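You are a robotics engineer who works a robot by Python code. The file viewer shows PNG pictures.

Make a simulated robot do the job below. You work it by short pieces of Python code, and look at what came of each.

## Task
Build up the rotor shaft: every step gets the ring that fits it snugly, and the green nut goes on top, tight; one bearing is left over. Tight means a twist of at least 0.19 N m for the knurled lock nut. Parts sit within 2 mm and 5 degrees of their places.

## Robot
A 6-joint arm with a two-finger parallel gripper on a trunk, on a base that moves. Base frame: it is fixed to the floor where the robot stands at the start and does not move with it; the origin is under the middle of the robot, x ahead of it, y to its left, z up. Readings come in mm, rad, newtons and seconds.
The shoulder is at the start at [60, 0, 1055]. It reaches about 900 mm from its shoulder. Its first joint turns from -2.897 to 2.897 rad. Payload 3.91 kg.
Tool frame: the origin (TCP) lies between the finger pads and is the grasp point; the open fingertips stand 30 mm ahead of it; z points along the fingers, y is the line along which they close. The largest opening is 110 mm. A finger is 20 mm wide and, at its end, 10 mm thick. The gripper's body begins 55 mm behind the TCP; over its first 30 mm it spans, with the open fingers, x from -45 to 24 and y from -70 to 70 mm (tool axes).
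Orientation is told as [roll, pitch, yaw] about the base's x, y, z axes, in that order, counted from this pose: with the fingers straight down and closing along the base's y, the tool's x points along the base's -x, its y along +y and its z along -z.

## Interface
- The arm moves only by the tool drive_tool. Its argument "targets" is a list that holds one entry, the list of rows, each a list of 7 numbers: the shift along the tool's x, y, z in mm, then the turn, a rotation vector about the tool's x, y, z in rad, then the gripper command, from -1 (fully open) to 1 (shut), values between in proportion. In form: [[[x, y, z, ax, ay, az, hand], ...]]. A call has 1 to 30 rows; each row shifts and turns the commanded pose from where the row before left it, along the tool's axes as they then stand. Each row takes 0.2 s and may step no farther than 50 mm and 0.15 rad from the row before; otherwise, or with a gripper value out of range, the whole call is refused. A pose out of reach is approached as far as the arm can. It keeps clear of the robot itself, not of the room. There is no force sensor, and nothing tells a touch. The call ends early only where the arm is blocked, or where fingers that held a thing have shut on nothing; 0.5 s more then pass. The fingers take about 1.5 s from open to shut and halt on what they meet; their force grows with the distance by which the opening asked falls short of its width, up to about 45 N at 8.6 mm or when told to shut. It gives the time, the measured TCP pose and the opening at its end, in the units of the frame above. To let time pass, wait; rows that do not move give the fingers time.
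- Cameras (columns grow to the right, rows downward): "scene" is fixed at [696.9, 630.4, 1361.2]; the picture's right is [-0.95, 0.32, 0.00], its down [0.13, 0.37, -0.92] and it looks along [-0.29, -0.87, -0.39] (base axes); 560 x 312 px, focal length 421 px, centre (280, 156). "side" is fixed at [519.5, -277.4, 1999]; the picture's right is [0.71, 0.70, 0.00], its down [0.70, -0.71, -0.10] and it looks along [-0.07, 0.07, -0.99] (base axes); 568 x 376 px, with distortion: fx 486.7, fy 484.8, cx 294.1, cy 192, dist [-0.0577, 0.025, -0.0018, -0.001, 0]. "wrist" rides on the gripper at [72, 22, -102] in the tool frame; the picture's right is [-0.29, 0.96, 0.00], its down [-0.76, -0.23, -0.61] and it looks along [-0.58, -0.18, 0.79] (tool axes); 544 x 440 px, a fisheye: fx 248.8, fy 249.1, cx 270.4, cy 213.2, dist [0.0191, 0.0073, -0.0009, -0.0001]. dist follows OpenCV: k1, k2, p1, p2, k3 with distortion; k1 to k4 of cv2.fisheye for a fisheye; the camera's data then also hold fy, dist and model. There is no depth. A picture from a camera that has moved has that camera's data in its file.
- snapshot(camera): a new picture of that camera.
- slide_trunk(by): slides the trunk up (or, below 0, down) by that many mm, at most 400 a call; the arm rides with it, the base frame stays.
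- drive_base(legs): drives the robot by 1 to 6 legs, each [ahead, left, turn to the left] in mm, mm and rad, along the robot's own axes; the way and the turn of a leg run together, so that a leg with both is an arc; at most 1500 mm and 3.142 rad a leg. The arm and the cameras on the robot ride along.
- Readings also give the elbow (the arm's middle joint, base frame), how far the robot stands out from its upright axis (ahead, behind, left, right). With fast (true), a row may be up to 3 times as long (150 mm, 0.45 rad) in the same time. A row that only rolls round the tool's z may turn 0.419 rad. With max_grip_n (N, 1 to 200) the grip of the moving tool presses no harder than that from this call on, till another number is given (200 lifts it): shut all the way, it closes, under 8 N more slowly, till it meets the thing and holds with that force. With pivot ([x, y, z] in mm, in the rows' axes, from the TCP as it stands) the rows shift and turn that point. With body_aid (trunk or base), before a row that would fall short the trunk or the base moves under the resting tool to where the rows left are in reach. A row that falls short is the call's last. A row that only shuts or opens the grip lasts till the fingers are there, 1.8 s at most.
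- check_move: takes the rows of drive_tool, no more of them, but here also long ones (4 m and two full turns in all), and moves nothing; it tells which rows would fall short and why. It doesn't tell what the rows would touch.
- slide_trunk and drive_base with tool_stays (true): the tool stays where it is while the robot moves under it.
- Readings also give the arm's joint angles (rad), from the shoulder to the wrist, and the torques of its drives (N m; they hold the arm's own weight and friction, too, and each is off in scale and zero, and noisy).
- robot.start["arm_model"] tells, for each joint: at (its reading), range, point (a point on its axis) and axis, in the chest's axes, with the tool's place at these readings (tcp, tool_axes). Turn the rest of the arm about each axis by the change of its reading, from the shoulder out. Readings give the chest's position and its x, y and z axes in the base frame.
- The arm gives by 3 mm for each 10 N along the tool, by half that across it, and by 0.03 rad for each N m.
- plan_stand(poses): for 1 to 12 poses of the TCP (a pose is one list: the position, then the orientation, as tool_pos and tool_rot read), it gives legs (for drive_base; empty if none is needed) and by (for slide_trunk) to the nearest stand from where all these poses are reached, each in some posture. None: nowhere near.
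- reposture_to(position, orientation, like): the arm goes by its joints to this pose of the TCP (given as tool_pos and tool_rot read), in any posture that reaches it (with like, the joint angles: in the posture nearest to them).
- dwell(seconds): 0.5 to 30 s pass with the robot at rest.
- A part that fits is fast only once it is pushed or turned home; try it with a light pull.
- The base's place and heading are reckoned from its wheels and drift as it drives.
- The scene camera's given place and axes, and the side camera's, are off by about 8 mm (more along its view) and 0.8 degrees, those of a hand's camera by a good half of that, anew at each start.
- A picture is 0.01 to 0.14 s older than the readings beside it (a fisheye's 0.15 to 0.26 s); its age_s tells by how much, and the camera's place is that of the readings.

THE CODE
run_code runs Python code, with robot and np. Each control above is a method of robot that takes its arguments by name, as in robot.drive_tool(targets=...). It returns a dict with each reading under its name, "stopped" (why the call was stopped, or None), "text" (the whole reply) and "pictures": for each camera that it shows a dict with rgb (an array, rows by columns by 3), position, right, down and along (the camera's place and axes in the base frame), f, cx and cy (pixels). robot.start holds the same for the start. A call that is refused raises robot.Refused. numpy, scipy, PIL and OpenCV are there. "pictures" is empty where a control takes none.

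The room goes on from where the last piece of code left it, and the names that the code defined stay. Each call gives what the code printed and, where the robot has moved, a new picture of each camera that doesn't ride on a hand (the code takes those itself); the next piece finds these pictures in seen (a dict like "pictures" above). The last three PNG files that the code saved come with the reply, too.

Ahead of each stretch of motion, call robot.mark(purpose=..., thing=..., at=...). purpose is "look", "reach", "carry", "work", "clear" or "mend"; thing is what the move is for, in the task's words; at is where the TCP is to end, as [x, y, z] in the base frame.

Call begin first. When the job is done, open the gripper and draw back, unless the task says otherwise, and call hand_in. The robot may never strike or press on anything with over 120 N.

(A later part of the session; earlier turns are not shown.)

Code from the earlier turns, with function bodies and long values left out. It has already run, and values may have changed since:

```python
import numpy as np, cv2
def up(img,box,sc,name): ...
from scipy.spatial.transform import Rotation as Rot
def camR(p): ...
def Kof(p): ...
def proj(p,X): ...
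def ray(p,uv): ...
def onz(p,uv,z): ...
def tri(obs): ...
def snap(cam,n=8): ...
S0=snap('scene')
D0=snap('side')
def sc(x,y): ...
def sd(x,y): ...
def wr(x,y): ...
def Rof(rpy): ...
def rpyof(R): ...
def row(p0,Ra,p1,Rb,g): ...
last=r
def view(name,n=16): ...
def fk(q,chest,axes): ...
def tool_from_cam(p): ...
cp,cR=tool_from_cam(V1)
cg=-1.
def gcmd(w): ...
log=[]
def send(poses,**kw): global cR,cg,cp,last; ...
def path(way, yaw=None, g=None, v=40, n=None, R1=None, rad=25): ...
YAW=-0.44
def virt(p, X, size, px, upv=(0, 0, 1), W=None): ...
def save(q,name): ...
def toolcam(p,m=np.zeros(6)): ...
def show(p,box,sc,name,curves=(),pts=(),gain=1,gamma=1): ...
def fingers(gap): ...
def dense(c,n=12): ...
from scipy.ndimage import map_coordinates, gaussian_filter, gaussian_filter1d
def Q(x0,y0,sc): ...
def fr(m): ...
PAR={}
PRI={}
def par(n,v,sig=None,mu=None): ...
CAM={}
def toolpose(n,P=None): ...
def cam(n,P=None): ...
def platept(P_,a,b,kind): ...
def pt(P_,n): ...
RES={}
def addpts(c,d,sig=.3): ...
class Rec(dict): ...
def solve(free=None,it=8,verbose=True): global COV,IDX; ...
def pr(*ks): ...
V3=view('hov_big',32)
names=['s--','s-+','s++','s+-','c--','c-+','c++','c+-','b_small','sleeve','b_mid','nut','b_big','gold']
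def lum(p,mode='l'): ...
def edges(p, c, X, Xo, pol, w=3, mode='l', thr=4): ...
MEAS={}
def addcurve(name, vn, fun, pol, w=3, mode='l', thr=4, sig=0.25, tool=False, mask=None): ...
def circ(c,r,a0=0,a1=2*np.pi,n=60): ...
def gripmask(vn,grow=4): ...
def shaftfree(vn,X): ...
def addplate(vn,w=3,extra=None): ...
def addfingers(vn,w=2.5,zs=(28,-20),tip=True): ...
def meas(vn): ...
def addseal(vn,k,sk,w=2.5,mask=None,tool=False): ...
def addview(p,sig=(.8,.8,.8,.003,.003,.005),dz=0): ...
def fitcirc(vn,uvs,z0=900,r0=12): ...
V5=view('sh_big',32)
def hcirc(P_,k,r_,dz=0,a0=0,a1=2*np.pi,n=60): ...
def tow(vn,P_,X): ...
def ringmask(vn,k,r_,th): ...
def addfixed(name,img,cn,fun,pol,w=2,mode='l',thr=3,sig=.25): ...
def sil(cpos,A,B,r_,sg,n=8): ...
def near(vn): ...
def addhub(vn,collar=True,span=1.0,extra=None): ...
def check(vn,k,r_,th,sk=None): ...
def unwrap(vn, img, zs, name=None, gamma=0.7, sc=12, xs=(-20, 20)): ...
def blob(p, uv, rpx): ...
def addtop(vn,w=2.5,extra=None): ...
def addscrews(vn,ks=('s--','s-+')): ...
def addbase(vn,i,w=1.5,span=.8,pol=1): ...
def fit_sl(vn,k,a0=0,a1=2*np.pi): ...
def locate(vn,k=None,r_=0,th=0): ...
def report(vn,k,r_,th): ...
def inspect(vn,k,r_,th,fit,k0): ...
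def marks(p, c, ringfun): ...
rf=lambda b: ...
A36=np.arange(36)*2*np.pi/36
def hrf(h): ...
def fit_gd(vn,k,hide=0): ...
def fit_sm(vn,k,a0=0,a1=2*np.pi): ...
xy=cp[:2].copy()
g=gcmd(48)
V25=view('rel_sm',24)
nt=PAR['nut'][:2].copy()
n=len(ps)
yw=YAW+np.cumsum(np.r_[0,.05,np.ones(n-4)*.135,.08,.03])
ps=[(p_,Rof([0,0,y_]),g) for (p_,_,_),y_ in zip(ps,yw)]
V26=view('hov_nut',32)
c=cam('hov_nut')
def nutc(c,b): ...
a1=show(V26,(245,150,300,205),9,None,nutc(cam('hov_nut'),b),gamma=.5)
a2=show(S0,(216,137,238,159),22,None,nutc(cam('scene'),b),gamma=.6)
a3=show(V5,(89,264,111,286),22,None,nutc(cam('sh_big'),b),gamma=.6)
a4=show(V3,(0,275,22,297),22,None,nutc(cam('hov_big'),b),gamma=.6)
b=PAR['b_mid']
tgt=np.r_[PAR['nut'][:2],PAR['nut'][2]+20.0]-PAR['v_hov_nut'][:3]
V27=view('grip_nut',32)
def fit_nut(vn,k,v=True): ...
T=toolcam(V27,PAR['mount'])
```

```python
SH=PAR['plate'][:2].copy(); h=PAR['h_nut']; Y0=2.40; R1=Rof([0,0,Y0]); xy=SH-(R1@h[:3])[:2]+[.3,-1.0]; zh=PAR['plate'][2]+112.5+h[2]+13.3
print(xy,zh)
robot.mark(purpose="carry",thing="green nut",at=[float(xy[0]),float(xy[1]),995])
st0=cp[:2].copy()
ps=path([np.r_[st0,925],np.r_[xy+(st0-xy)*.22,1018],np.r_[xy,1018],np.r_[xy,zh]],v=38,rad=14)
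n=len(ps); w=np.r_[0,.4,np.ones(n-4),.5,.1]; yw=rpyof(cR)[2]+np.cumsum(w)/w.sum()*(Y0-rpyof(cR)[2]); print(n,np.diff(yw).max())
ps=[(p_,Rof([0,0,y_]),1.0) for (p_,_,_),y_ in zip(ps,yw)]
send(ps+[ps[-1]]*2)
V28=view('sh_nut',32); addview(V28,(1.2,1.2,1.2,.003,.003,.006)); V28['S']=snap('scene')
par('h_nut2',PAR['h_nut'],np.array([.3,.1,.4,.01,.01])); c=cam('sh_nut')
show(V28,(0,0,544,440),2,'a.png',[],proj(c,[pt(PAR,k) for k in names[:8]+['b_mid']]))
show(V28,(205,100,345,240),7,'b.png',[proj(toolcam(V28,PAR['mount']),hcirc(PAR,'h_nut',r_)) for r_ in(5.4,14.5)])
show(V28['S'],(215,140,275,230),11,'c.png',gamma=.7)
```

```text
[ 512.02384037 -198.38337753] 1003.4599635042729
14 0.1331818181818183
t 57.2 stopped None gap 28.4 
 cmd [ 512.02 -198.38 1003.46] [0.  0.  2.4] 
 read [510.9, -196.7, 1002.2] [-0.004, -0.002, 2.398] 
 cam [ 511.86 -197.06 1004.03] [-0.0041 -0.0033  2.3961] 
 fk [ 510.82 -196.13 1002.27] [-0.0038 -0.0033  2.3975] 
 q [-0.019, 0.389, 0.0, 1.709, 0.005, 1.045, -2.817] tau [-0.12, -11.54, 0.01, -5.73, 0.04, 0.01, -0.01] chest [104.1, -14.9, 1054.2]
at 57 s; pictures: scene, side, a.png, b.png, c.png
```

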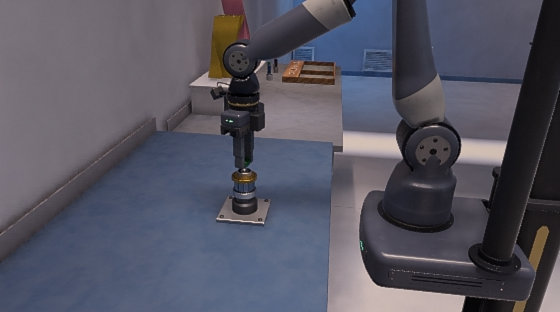

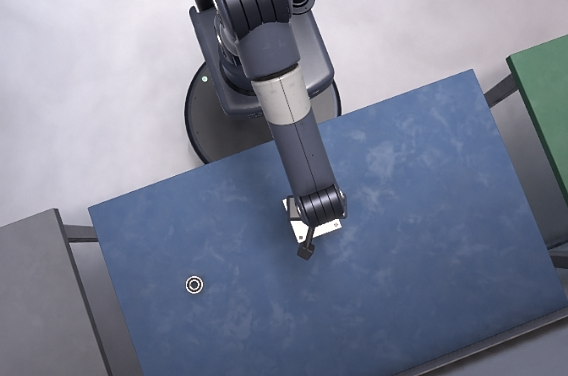

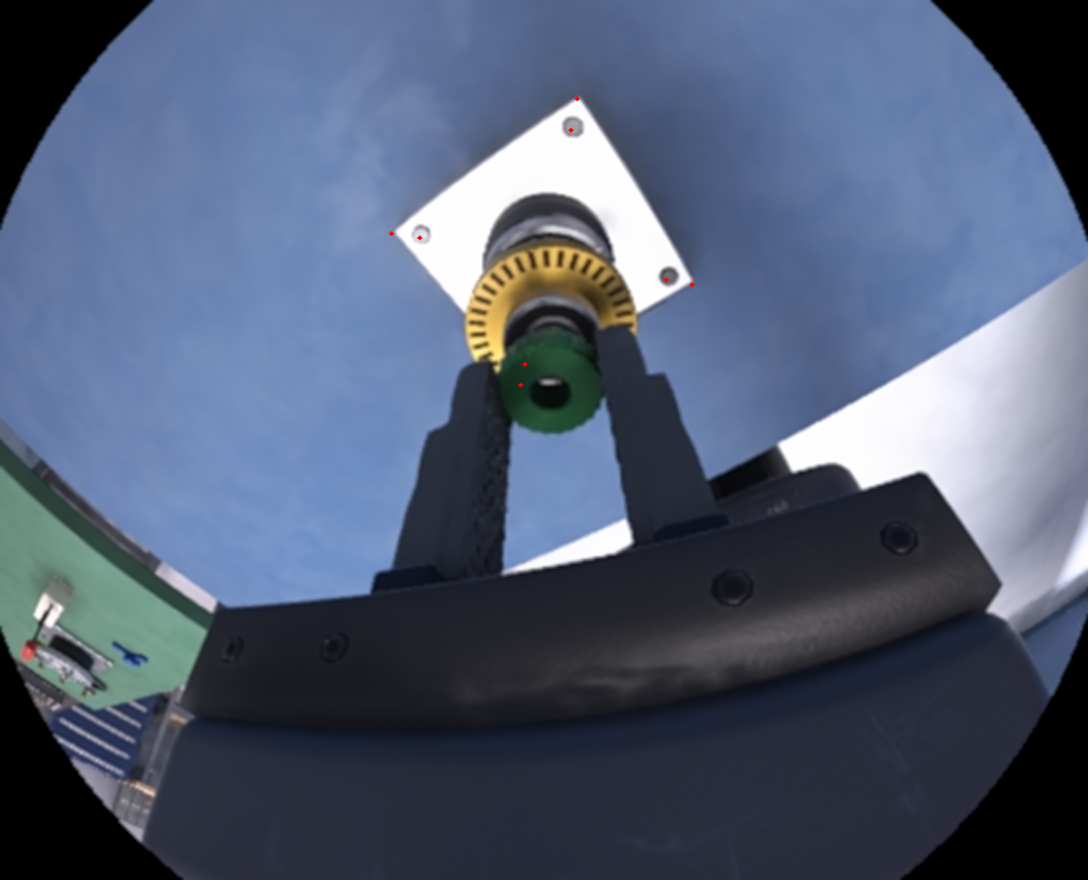

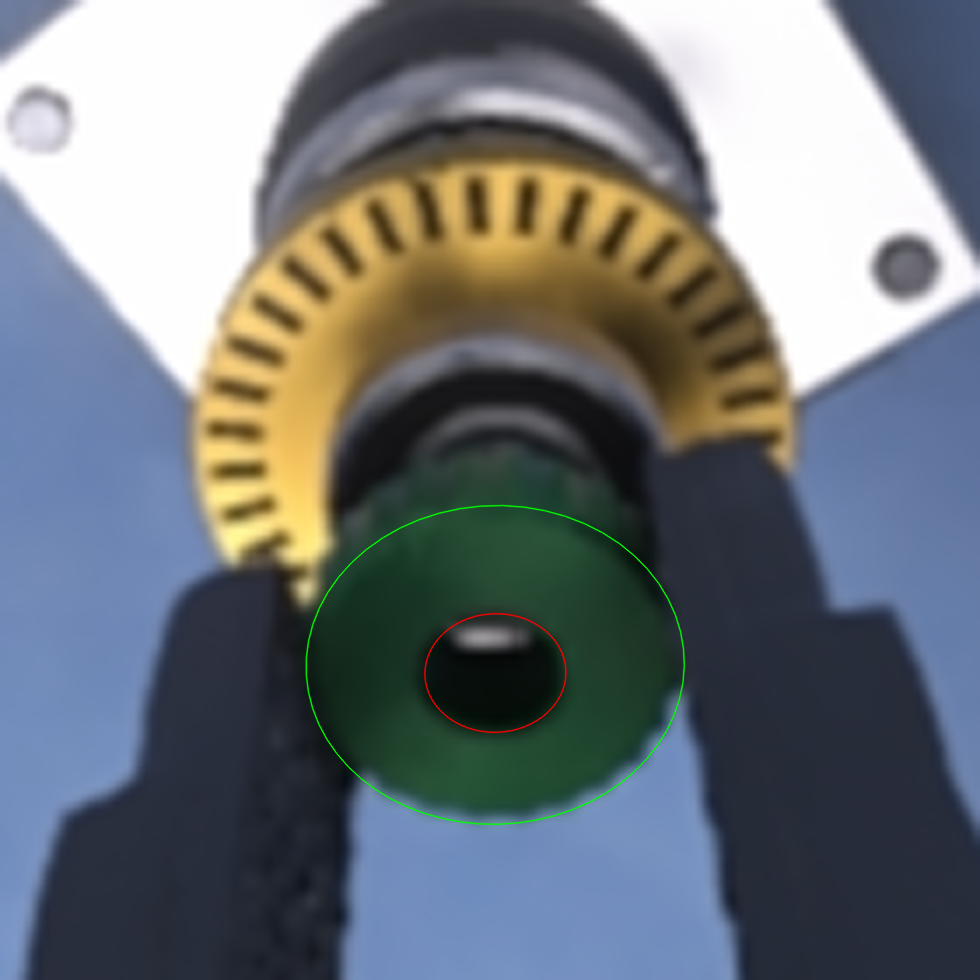

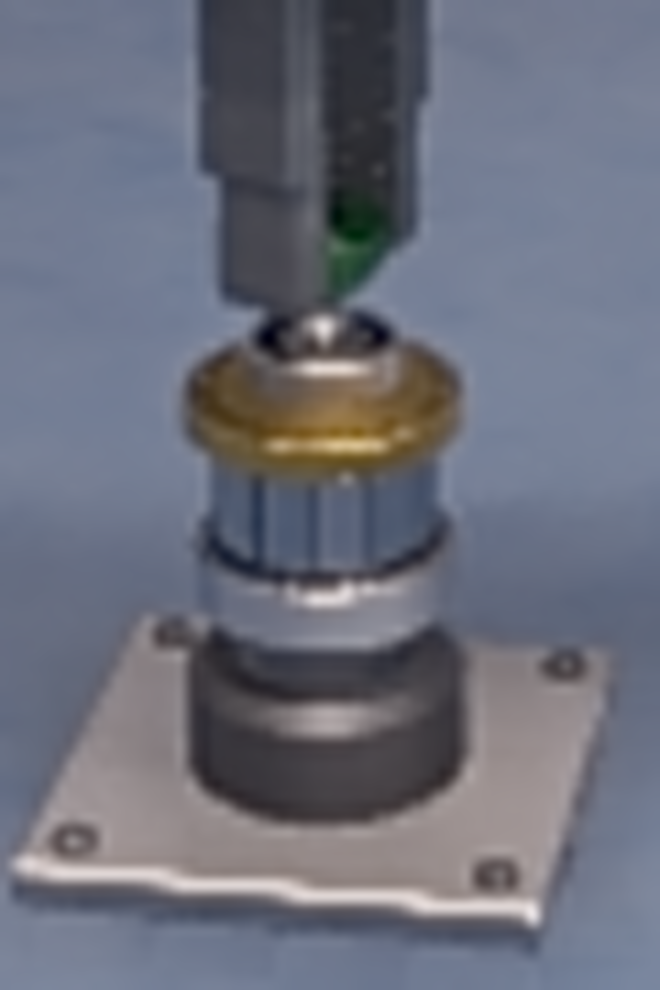

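```python
PRI['v_sh_nut'][0][3:]=[-.002,-.003,-.003]
def addtop(vn,w=2.5,extra=None):
    gm=gripmask(vn); u=np.linspace(-.92,.92,30)
    for i,(a,b) in enumerate([(1,0),(-1,0),(0,1),(0,-1)]):
        f=(lambda a,b:lambda P_,o: platept(P_,a*(1+(o+P_['flat'][0])/54)+abs(b)*u,b*(1+(o+P_['flat'][0])/54)+abs(a)*u,'c'))(a,b)
        if np.cos(np.arctan2(b,a)+PAR['plate'][3]-near(vn))<-.7: continue
        addcurve('pl%d'%i,vn,f,-1,w,'r',sig=.2,mask=lambda m,X:gm(m,X)&shaftfree(vn,X)&(extra(m,X) if extra else True))
par('gd_on',[0,0,87.3],np.array([.25,.25,.4]))
def addgold(vn,ex=None,span=1.45):
    p=CAM[vn]; B=lambda P_:P_['plate'][:3]+P_['gd_on']; c=cam(vn); a0=near(vn)
    rr=np.linspace(19.5,28.2,60); aa=np.linspace(0,2*np.pi,1440,endpoint=False); R_,A_=np.meshgrid(rr,aa); f=rf(B(PAR))
    uv=proj(c,f(R_.ravel(),A_.ravel())); I=map_coordinates(lum(p,'r'),[uv[:,1],uv[:,0]],order=3).reshape(R_.shape).clip(1)
    win=np.clip(np.cos(aa-a0),0,None)**2; prof=-np.log(I[:,25:50].mean(1)); prof-=gaussian_filter1d(prof,30,mode='wrap'); ph=np.angle(np.sum(win*prof*np.exp(1j*36*aa)))/36
    an=ph+A36; gm=gripmask(vn,3); ok=np.cos(an-a0)>np.cos(span)
    for r_ in(21,28):
        m=proj(c,f(r_,an)); ok&=gm(m,0)
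    out=[]
    for a in an[ok]:
        ii=(int(round(a/2/np.pi*1440))+np.arange(-20,21)); Bk=I[ii%1440]; bg=np.linspace(Bk[:3].mean(0),Bk[-3:].mean(0),41); W=np.clip(1-Bk/bg-.12,0,None)+1e-9
        out.append(proj(c,f(np.array([(W*rr).sum()/W.sum()]),np.array([(W.sum(1)*ii).sum()/W.sum()/1440*2*np.pi])))[0])
    mk=np.array(out); par('ph_'+vn,ph,1); MEAS[vn+':gk']=mk
    RES[vn+':gk']=lambda P_:((proj(cam(vn,P_),rf(B(P_))(P_['gd_r'][0],A36[ok]+P_['ph_'+vn][0]))-mk)/.25).ravel()
def locate(vn,k=None,r_=0,th=0,v=True):
    ex=ringmask(vn,k,r_,th) if k else None
    for w in(5,2.5):
        addtop(vn,w=w,extra=ex); solve(['v_'+vn],verbose=False)
    ks=names[:4]; X=np.array([pt(PAR,k_) for k_ in ks]); ok=gripmask(vn,8)(proj(cam(vn),X),X)
    for dx in([7,0,0],[-7,0,0],[0,7,0],[0,-7,0]): ok&=shaftfree(vn,X+dx)
    addscrews(vn,[k_ for k_,o in zip(ks,ok) if o]); solve(['v_'+vn],verbose=False)
    for it in range(2): addgold(vn); solve(['v_'+vn,'ph_'+vn],verbose=v and it==1)
for vn in('sh_sm','seat_sm'): addgold(vn)
for k in('sh_sm:si','sh_sm:so'): RES.pop(k)
locate('sh_nut'); locate('rel_sm')
solve(verbose=False); pr('mount','plate','gd_on','gd_r','v_sh_nut','v_rel_sm','h_nut','h_sm','h_gd')
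report('sh_nut','h_nut',14.5,13.3)
for vn,k,th in(('seat_sm','h_sm',9),('seat_gd','h_gd3',7.3),('seat_sl','h_sl',22),('seat_big','h_big',13)): print(vn,(tow(vn,PAR,hcirc(PAR,k,0,th,n=1))[0]-PAR['plate'][:3]).round(2))
```

```text
{'sh_nut:pl0': 0.31, 'sh_nut:pl2': 0.49, 'sh_nut:pl3': 0.18, 'pts_sh_nut_s--': 1.7, 'sh_nut:gk': 0.46}
{'rel_sm:pl1': 0.35, 'rel_sm:pl2': 0.31, 'rel_sm:pl3': 0.4, 'pts_rel_sm_s--': 0.3, 'rel_sm:gk': 0.46}
mount [-1.7599 -3.8634 10.25   -0.0056  0.0042 -0.0001] +- [0.184  0.1148 0.2254 0.0005 0.0009 0.0009]
plate [ 511.75 -197.34  857.8    -0.43   54.35   43.9     1.8 ] +- [0.28 0.28 0.41 0.   0.08 0.06 0.08]
gd_on [-0.   -0.   87.48] +- [0.12 0.13 0.25]
gd_r [24.66 28.97] +- [0.05 0.1 ]
v_sh_nut [ 0.3304  1.4667 -0.1413 -0.0001 -0.0001 -0.0013] +- [0.3662 0.3762 0.3719 0.0018 0.0018 0.0014]
v_rel_sm [-0.1487 -0.3994 -1.3713  0.0011 -0.0022 -0.0001] +- [0.2963 0.3043 0.3574 0.0015 0.0016 0.0014]
h_nut [-0.15 -0.07 19.79 -0.   -0.  ] +- [0.41 0.11 0.64 0.01 0.01]
h_sm [-1.52 -0.05 22.27  0.    0.01] +- [0.25 0.07 0.39 0.01 0.01]
h_gd [-0.04 -0.12 23.49  0.    0.  ] +- [0.17 0.05 0.28 0.   0.  ]
tool [ 512.35 -196.92 1003.32] bottom rel plate [  0.5    0.59 112.42] top [  0.54   0.58 125.72]
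seat_sm [-0.47  0.14 89.84]
seat_gd [-0.2   0.03 80.47]
seat_sl [-0.52  0.26 55.59]
seat_big [-0.1   0.08 40.57]
at 57 s; pictures: a.png, b.png
```

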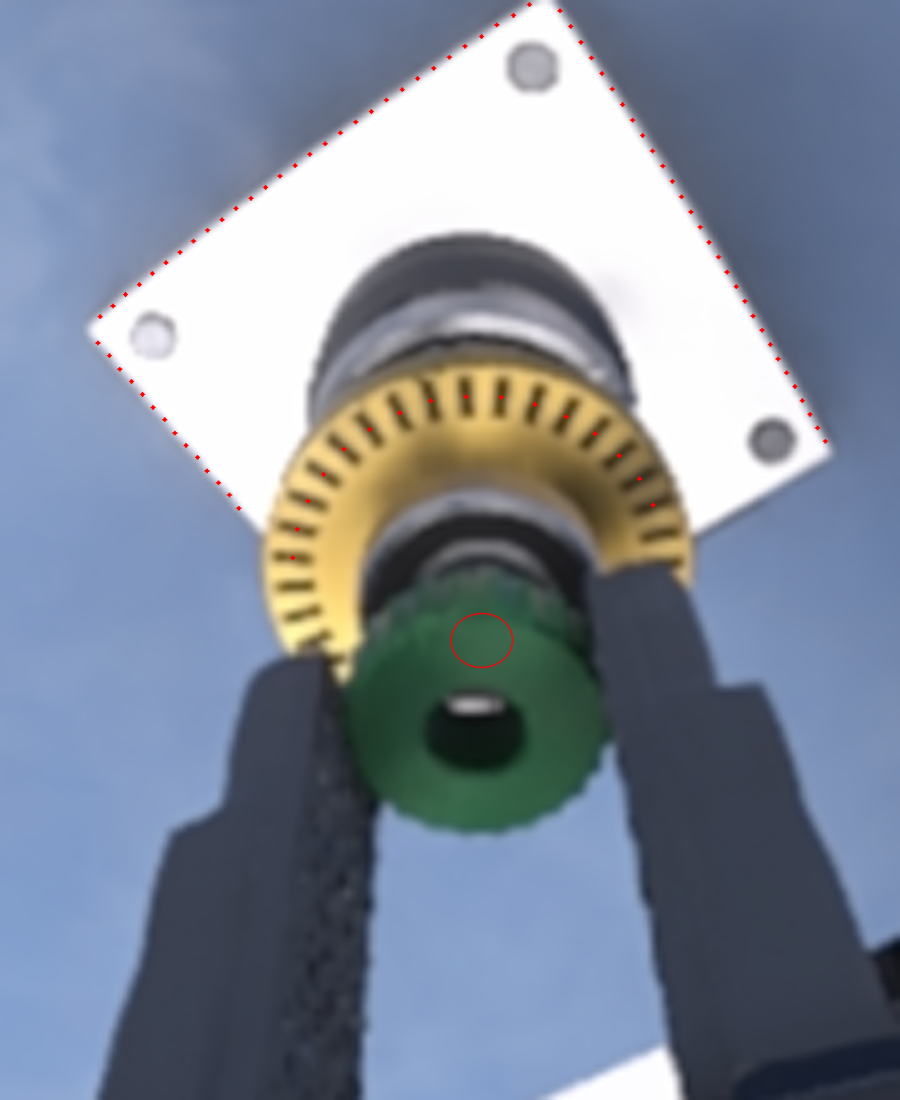

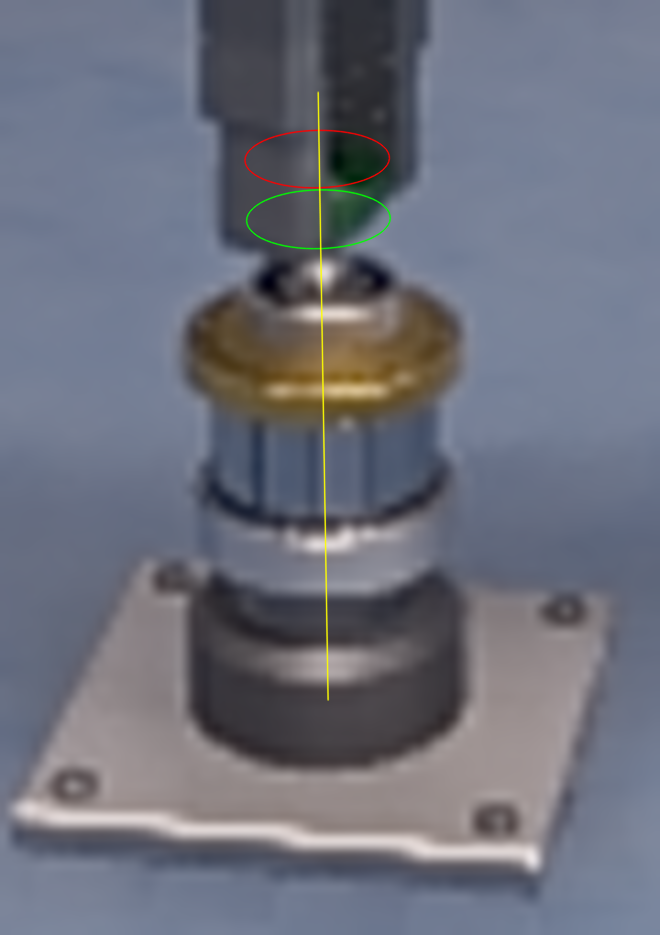

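```python
xy=cp[:2]+[-.5,-.55]
send([(np.r_[xy,zz],cR,1.0) for zz in(1001,997.5,994.5,992.5,992.5)])
def look_nut(vn,fit=True):
    V=view(vn,32); addview(V,(1.5,1.5,8,.004,.004,.01)); PAR['v_'+vn][2]=(last['tool_pos'][2]+log[-1]['cam'][2])/2-cp[2]; V['S']=snap('scene')
    PAR['v_'+vn][:2]=PAR['plate'][:2]-cp[:2]
    locate(vn); k='h_'+vn; par(k,PAR['h_nut'],np.array([.5,.1,2,.005,.01])); fit_nut(vn,k); pr('v_'+vn); report(vn,k,14.5,13.3); return V
V29=look_nut('on_nut')
```

```text
t 58.3 stopped None gap 28.4 
 cmd [ 511.52 -198.93  992.5 ] [0.  0.  2.4] 
 read [510.2, -197.2, 995.9] [-0.004, -0.002, 2.396] 
 cam [ 510.87 -196.96  996.56] [-0.0045 -0.0036  2.3975] 
 fk [ 509.58 -197.86  996.47] [-0.0052 -0.004   2.3964] 
 q [-0.016, 0.403, 0.0, 1.716, 0.007, 1.025, -2.82] tau [0.36, -6.9, 0.09, -3.16, -0.3, -0.61, -0.04] chest [102.7, -15.7, 1055.4]
{'on_nut:pl0': 0.34, 'on_nut:pl2': 0.56, 'on_nut:pl3': 0.16, 'pts_on_nut_s--': 1.67, 'on_nut:gk': 0.59}
{'on_nut:bore': 1.57, 'on_nut:out': 0.76}
h_on_nut [-0.763 -0.206 19.28  -0.001 -0.004]
v_on_nut [ 0.9344  0.651   3.5003  0.0011 -0.0002 -0.0019] +- 
tool [ 512.46 -198.28  996.  ] bottom rel plate [  0.24  -0.21 105.62] top [  0.29  -0.25 118.92]
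at 58 s; pictures: scene, side, a.png, b.png
```

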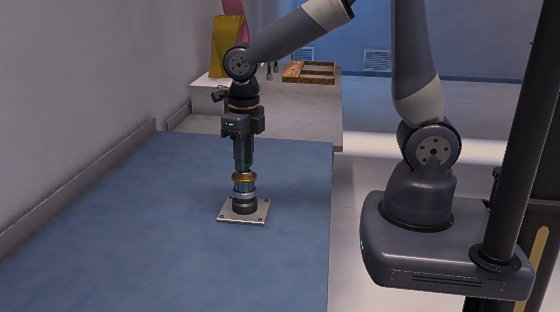

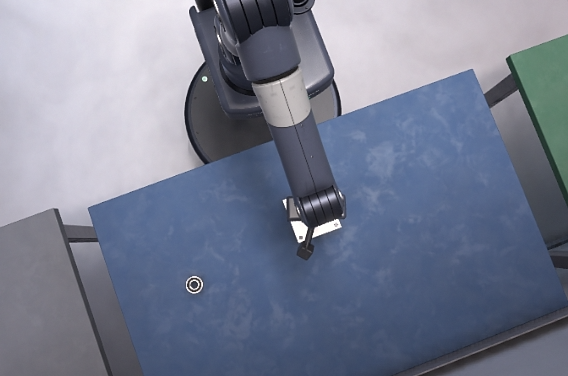

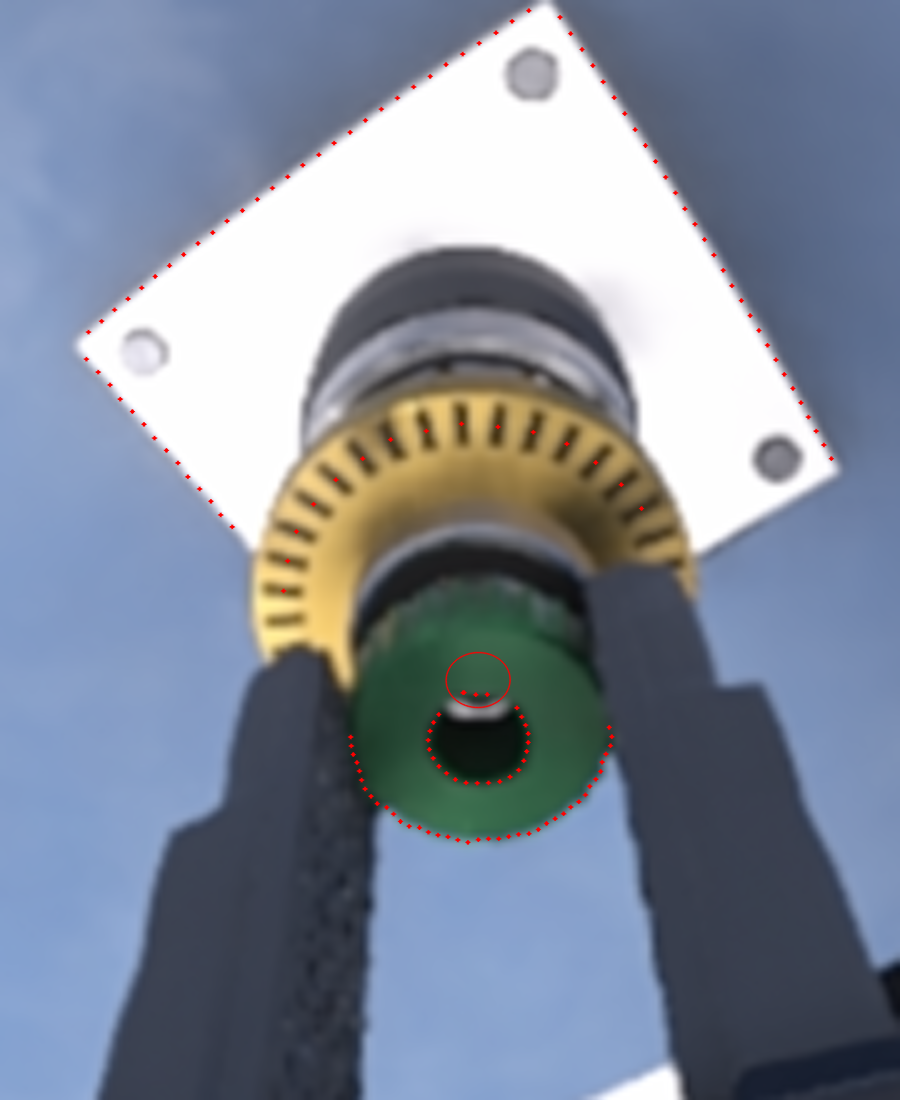

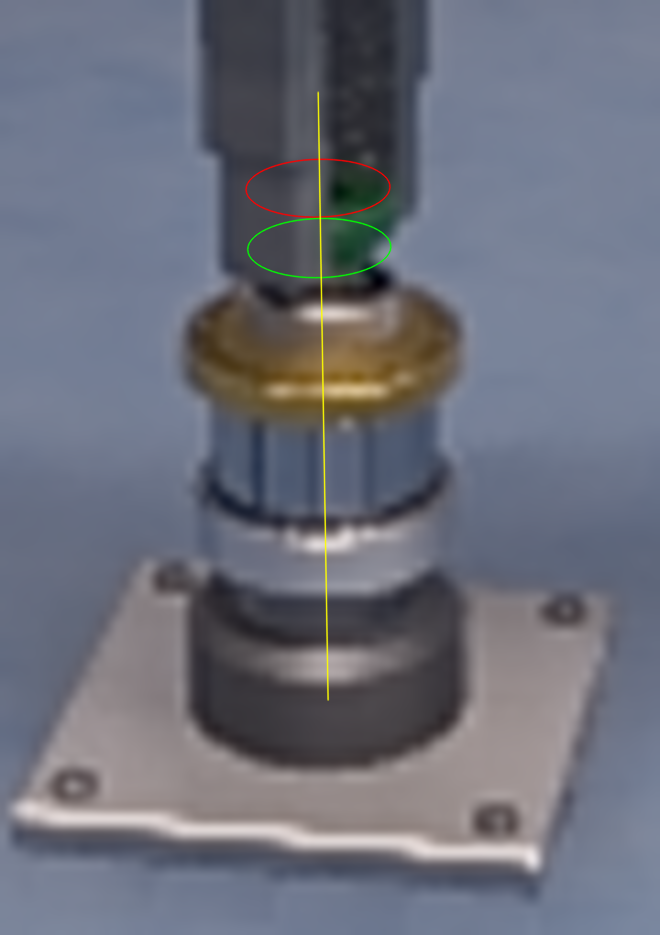

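```python
ims=[show(V,(240,155,312,225),7,None,gamma=.55) for V in(V27,V28,V29)]
save(np.hstack(ims),'a.png')
ims=[show(V['S'],(228,152,262,192),16,None,gamma=.6) for V in(V28,V29)]
save(np.hstack(ims),'b.png')
def fit_nut(vn,k,v=True):
    for w in(3,2):
        addcurve('bore',vn,lambda P_,o:hcirc(P_,k,P_['nut_r'][0]+o,0,np.pi+.25-2.1,np.pi+.25+2.1,24),1,w,thr=2,tool=True,sig=.2)
        addcurve('out',vn,lambda P_,o:hcirc(P_,k,P_['nut_r'][1]+o,.7,np.pi+.25-1.6,np.pi+.25+1.6,40),-1,w,'g',thr=2,tool=True,sig=.3)
        solve([k],verbose=v and w==2)
    print(k,PAR[k].round(3))
for vn in('grip_nut','sh_nut','on_nut'):
    k='h_'+vn; par(k,PAR['h_nut'],np.array([2,.1,1,.005,.1])); fit_nut(vn,k)
```

```text
{'grip_nut:bore': 1.27, 'grip_nut:out': 0.45}
h_grip_nut [-0.126 -0.084 19.908 -0.003 -0.02 ]
{'sh_nut:bore': 1.04, 'sh_nut:out': 0.78}
h_sh_nut [ 0.027 -0.272 19.442 -0.006  0.024]
{'on_nut:bore': 0.89, 'on_nut:out': 0.73}
h_on_nut [-1.383 -0.317 19.533 -0.002  0.043]
at 58 s; pictures: a.png, b.png
```

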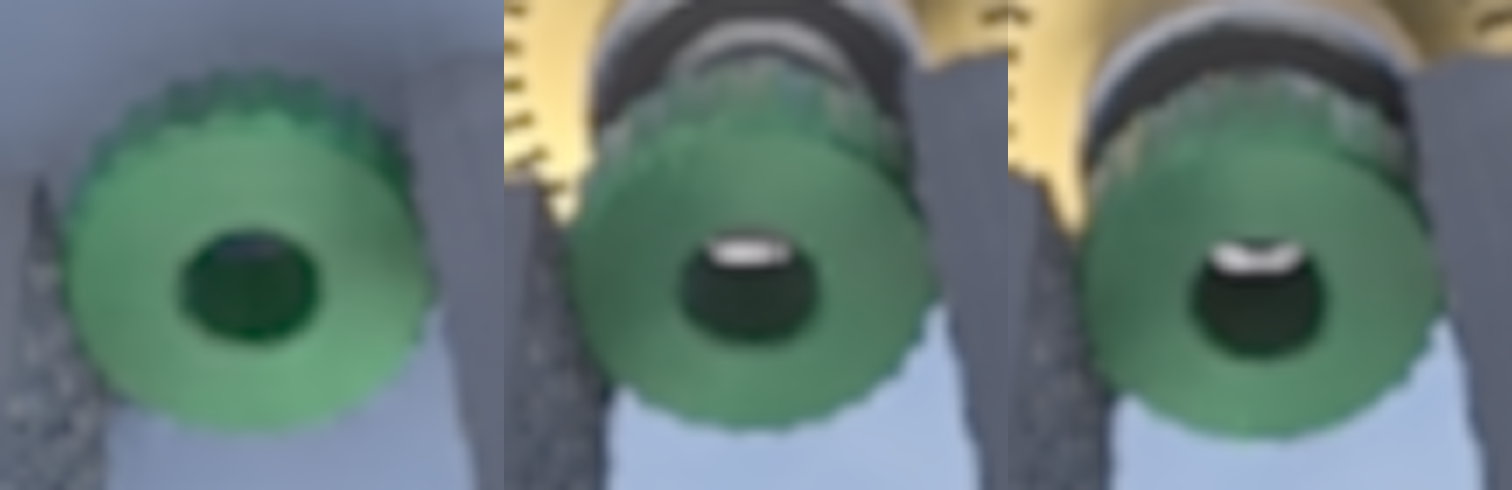

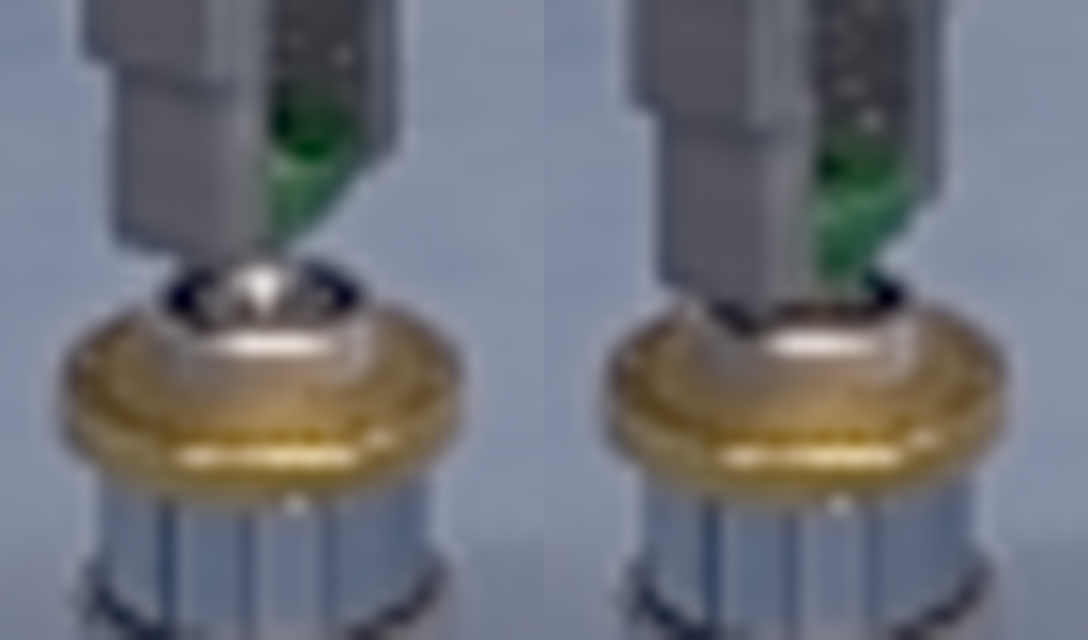

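```python
def raw(rows,pivot=None,**kw):
    global cp,cR,cg,last
    rows=[[float(v) for v in r_] for r_ in rows]
    if pivot is not None: kw['pivot']=[float(v) for v in pivot]
    r=robot.drive_tool(targets=[rows],**kw); pv=np.zeros(3) if pivot is None else np.array(pivot,float)
    for r_ in rows:
        Pw=cp+cR@pv+cR@np.array(r_[:3]); cR=cR@Rot.from_rotvec(r_[3:6]).as_matrix(); cp=Pw-cR@pv; cg=r_[6]
    last=r
    w=robot.snapshot(camera='wrist')['pictures']['wrist']; a,b=tool_from_cam(w); f,fR=fk(r['joint angles'],r['chest position'],r['chest axes'])
    log.append(dict(cp=cp.copy(),cR=cR.copy(),r={k:v for k,v in r.items() if k!='pictures'},cam=a,camR=b))
    print('t',r['t'],'stopped',r['stopped'],'gap',r['finger_gap'],'\n cmd',cp.round(2),rpyof(cR).round(4),'\n read',r['tool_pos'],r['tool_rot'],'\n cam',a.round(2),rpyof(b).round(4),'\n fk',f.round(2),rpyof(fR).round(4),'\n q',r['joint angles'],'tau',r['joint torques'],'chest',r['chest position'])
    return r
def rolls(ang,g,step=.41):
    n=int(np.ceil(abs(ang)/step+1)); w=np.r_[.5,np.ones(n-2),.5] if n>2 else np.ones(n); return [[0,0,0,0,0,a,g] for a in w/w.sum()*ang]
robot.mark(purpose="work",thing="green nut",at=[float(cp[0]),float(cp[1]),989])
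raw(rolls(5.72,1)+[[0,0,0,0,0,0,1]],pivot=[-1.2,-.1,0])
V30=look_nut('turn1')
```

```text
t 61.7 stopped None gap 28.4 
 cmd [ 511.87 -198.36  992.5 ] [0.     0.     2.9632] 
 read [510.1, -196.8, 994.2] [-0.003, -0.005, 2.968] 
 cam [ 511.64 -196.56  994.33] [-0.0005 -0.0045  2.968 ] 
 fk [ 510.07 -197.75  994.96] [-0.0031 -0.0044  2.9691] 
 q [-0.019, 0.408, 0.0, 1.714, 0.002, 1.025, 2.896] tau [0.65, -8.54, -0.13, -5.11, -0.19, -0.89, 0.02] chest [102.6, -15.6, 1055.2]
{'turn1:pl0': 0.39, 'turn1:pl2': 0.57, 'turn1:pl3': 0.28, 'pts_turn1_s++': 0.63, 'turn1:gk': 0.47}
{'turn1:bore': 1.47, 'turn1:out': 0.79}
h_turn1 [-1.766 -0.138 20.601  0.004 -0.004]
v_turn1 [ 1.1496  0.8413  2.0699 -0.0012  0.0037  0.0899] +- 
tool [ 513.02 -197.52  994.57] bottom rel plate [ -0.65   0.12 102.88] top [ -0.55   0.09 116.18]
at 62 s; pictures: scene, side, a.png, b.png
```

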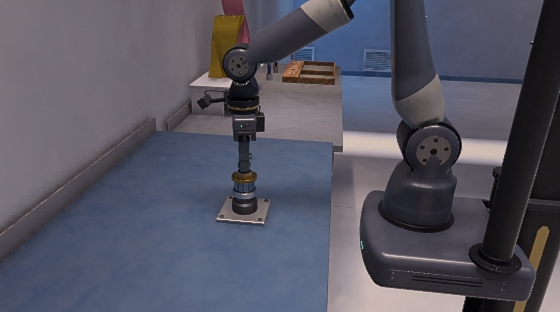

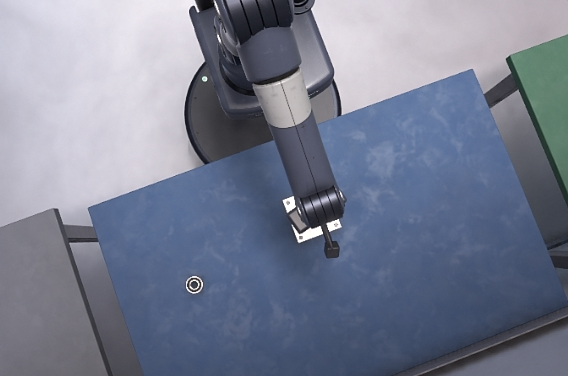

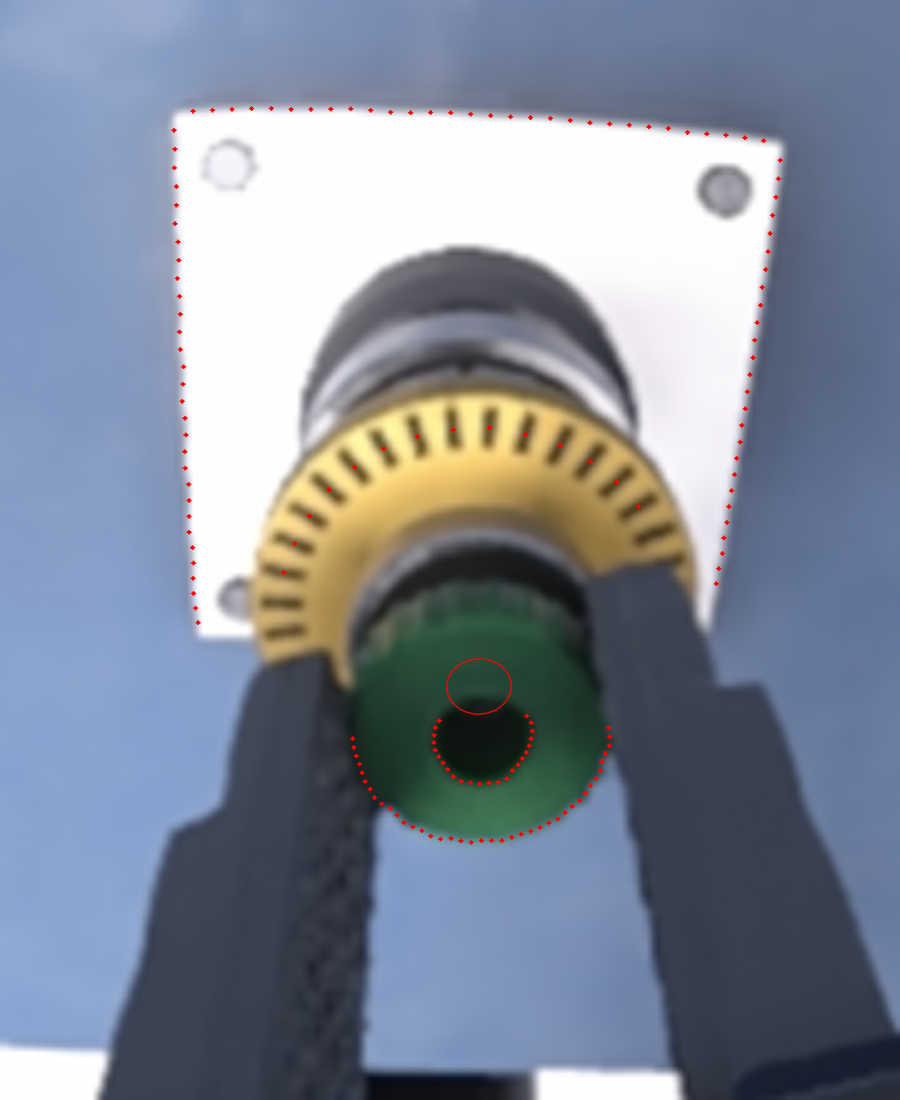

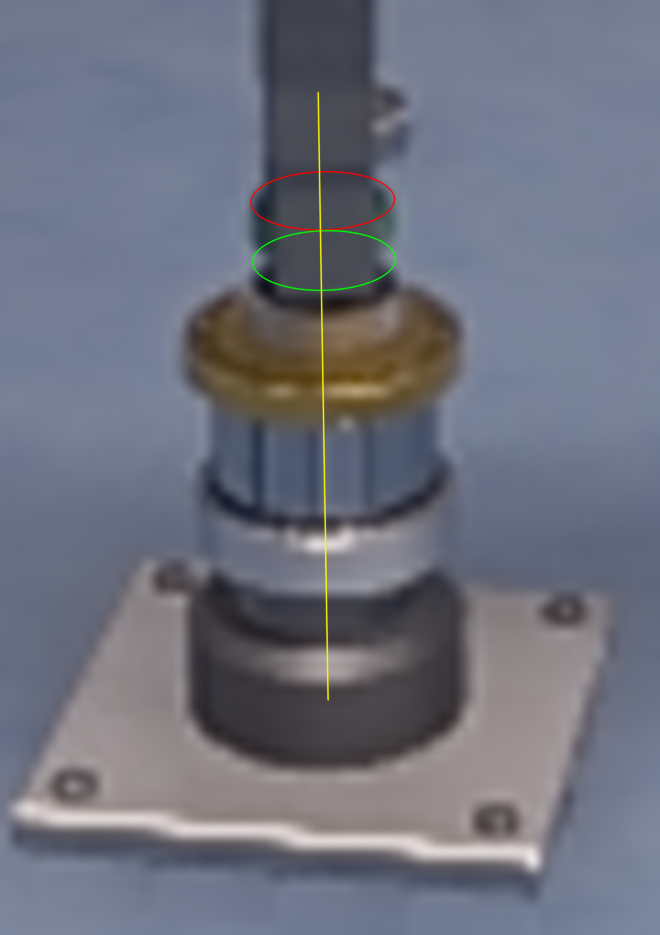

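```python
AX=np.array([511.1,-197.5])
def regrip(zc,force,back=None):
    g=gcmd(38); back=back or min(last['joint angles'][6]+2.85,5.72)
    d=cR.T@(np.r_[AX,zc]-cp); n=int(np.ceil((back-.28)/.4185))
    raw([[0,0,0,0,0,0,g],[*d,0,0,-.14,g]]+[[0,0,0,0,0,-(back-.28)/n,g]]*n+[[0,0,0,0,0,-.14,g],[0,0,0,0,0,0,1]],max_grip_n=force)
def stroke(ang):
    dz=ang/2/np.pi*1.5; n=int(np.ceil((ang-.28)/.4185))
    raw([[0,0,dz*.75,0,0,.14,1]]+[[0,0,0,0,0,(ang-.28)/n,1]]*n+[[0,0,dz*.25,0,0,.14,1]])
regrip(995.6,20)
V31=look_nut('regrip1')
```

```text
t 66.9 stopped None gap 28.9 
 cmd [ 511.1 -197.5  995.6] [0.  0.  2.4] 
 read [510.3, -197.3, 994.6] [-0.001, 0.003, 2.397] 
 cam [ 512.03 -196.76  996.52] [-0.0024  0.0005  2.3991] 
 fk [ 510.55 -197.79  994.27] [-0.0031  0.0022  2.3989] 
 q [-0.019, 0.401, 0.0, 1.721, 0.002, 1.016, -2.817] tau [-0.69, -11.25, 0.0, -4.66, 0.31, 0.42, 0.09] chest [103.7, -15.9, 1054.1]
{'regrip1:pl0': 0.37, 'regrip1:pl2': 0.67, 'regrip1:pl3': 0.14, 'pts_regrip1_s--': 1.89, 'regrip1:gk': 0.47}
{'regrip1:bore': 1.11, 'regrip1:out': 0.68}
h_regrip1 [-1.63  -0.144 19.705 -0.001  0.007]
v_regrip1 [ 1.626  -1.107  -0.758  -0.0032 -0.0029 -0.0016] +- 
tool [ 512.73 -198.61  994.84] bottom rel plate [  0.02  -0.24 104.03] top [ -0.07  -0.12 117.33]
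at 67 s; pictures: scene, side, a.png, b.png
```

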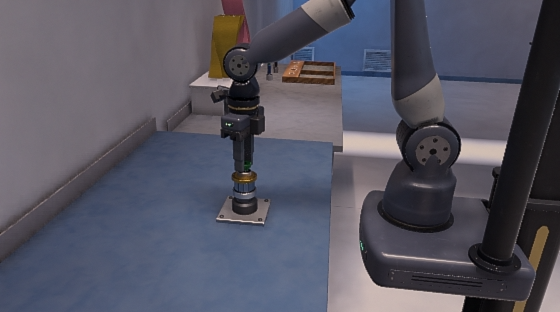

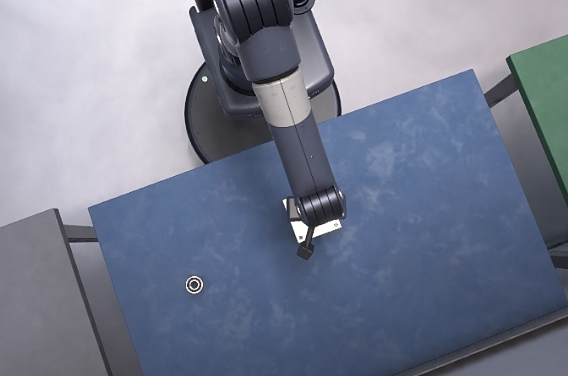

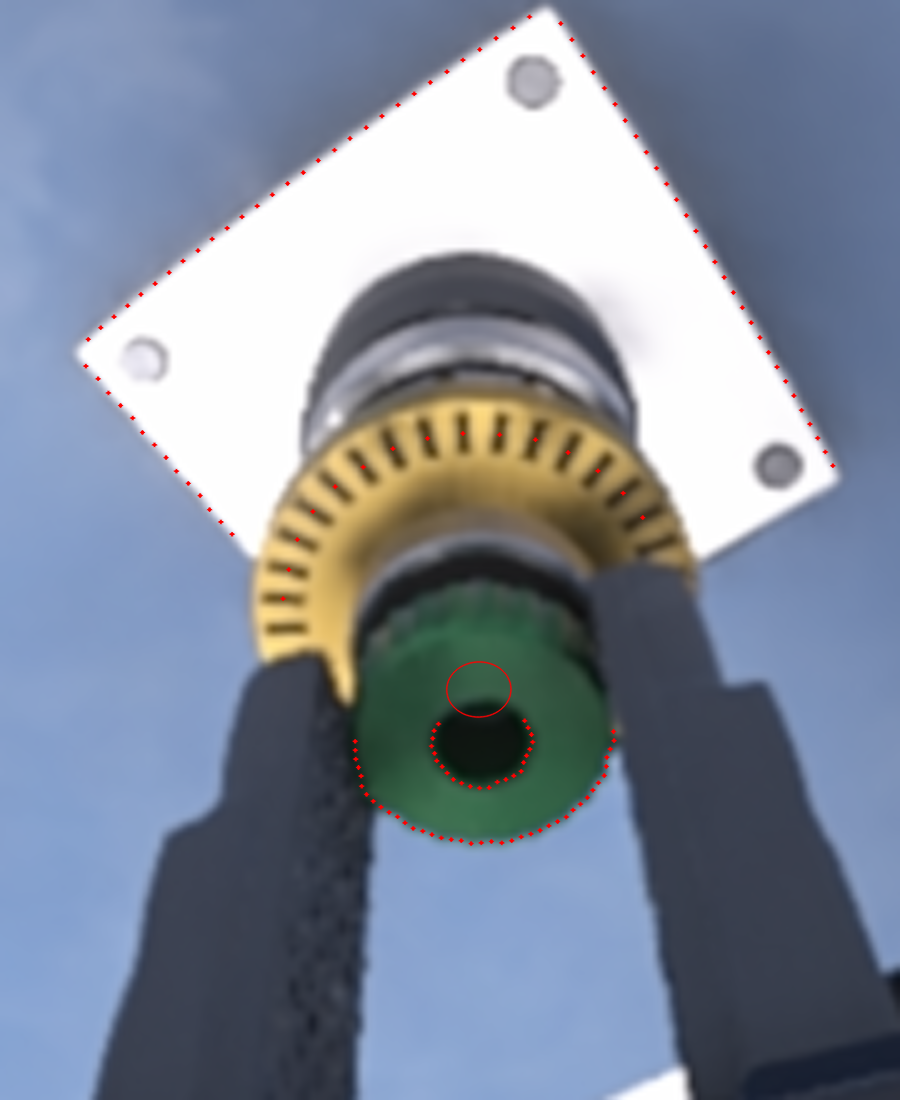

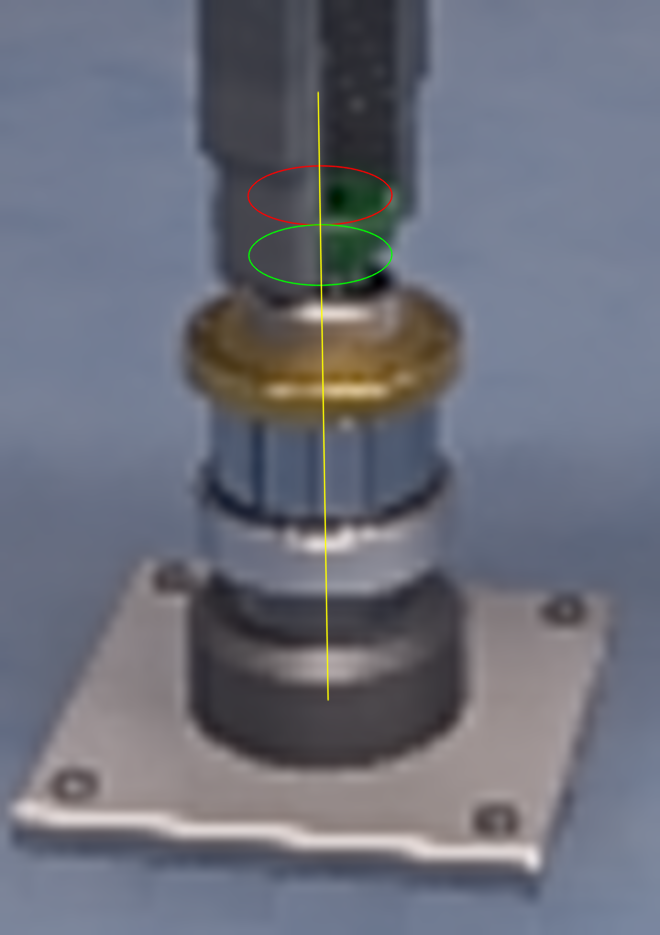

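```python
def stroke(ang,px=-.8):
    dz=ang/2/np.pi*1.5; n=int(np.ceil((ang-.28)/.4185))
    raw([[0,0,dz*.6,0,0,.14,1]]+[[0,0,0,0,0,(ang-.28)/n,1]]*n+[[0,0,dz*.4,0,0,.14,1]],pivot=[px,0,0])
stroke(5.72)
def look_nut(vn,yawoff=0):
    V=view(vn,32); addview(V,(1.5,1.5,8,.004,.004,.3)); PAR['v_'+vn][2]=(last['tool_pos'][2]+log[-1]['cam'][2])/2-cp[2]; V['S']=snap('scene')
    PAR['v_'+vn][:2]=PAR['plate'][:2]-cp[:2]+(cR@[1.2,0,0])[:2]
    # the picture lags: search the yaw by the plate's outline
    best=None;u=np.linspace(-1,1,15);I=lum(V,'r')
    for dy in np.arange(-.1,.7,.01):
        PAR['v_'+vn][5]=dy;c=cam(vn);sc_=0
        for a,b in[(1,0),(-1,0),(0,1),(0,-1)]:
            for f,sg in((.97,1),(1.03,-1)):
                uv=proj(c,platept(PAR,(a+abs(b)*u)*f,(b+abs(a)*u)*f,'c')); sc_+=sg*map_coordinates(I,uv.T[::-1],order=1).sum()
        if best is None or sc_>best[0]: best=(sc_,dy)
    PAR['v_'+vn][5]=best[1]
    locate(vn); k='h_'+vn; par(k,[-1.2,-.1,20,0,0],np.array([1.5,.1,3,.005,.005])); fit_nut(vn,k)
    RES[vn+':axis']=lambda P_:(tow(vn,P_,P_[k][None,:3])[0,:2]-P_['plate'][:2])/.1
    solve([k],verbose=False); print(PAR[k].round(2)); pr('v_'+vn); report(vn,k,14.5,13.3); return V
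V32=look_nut('turn2')
```

```text
t 70.3 stopped None gap 28.9 
 cmd [ 511.3  -197.1   994.23] [0.     0.     2.9632] 
 read [511.5, -196.7, 993.6] [-0.002, 0.003, 2.961] 
 cam [ 511.79 -197.39  994.07] [0.     0.0018 2.9613] 
 fk [ 510.51 -197.62  992.92] [-0.0022  0.0036  2.9604] 
 q [-0.019, 0.403, 0.0, 1.723, 0.003, 1.012, 2.904] tau [-0.64, -11.21, 0.35, -4.41, 0.17, 0.38, 0.05] chest [103.7, -15.9, 1054.1]
{'turn2:pl0': 0.21, 'turn2:pl2': 0.46, 'turn2:pl3': 0.31, 'pts_turn2_s++': 0.9, 'turn2:gk': 0.33}
{'turn2:bore': 1.14, 'turn2:out': 0.49}
h_turn2 [-2.553 -0.212 21.272  0.004 -0.002]
[-1.84 -0.08 20.32  0.   -0.  ]
v_turn2 [ 2.0944 -0.5736 -0.7486 -0.0013 -0.0027  0.0456] +- 
tool [ 513.39 -197.68  993.49] bottom rel plate [ -0.09  -0.02 102.06] top [ -0.11  -0.04 115.36]
at 70 s; pictures: scene, side, a.png, b.png
```

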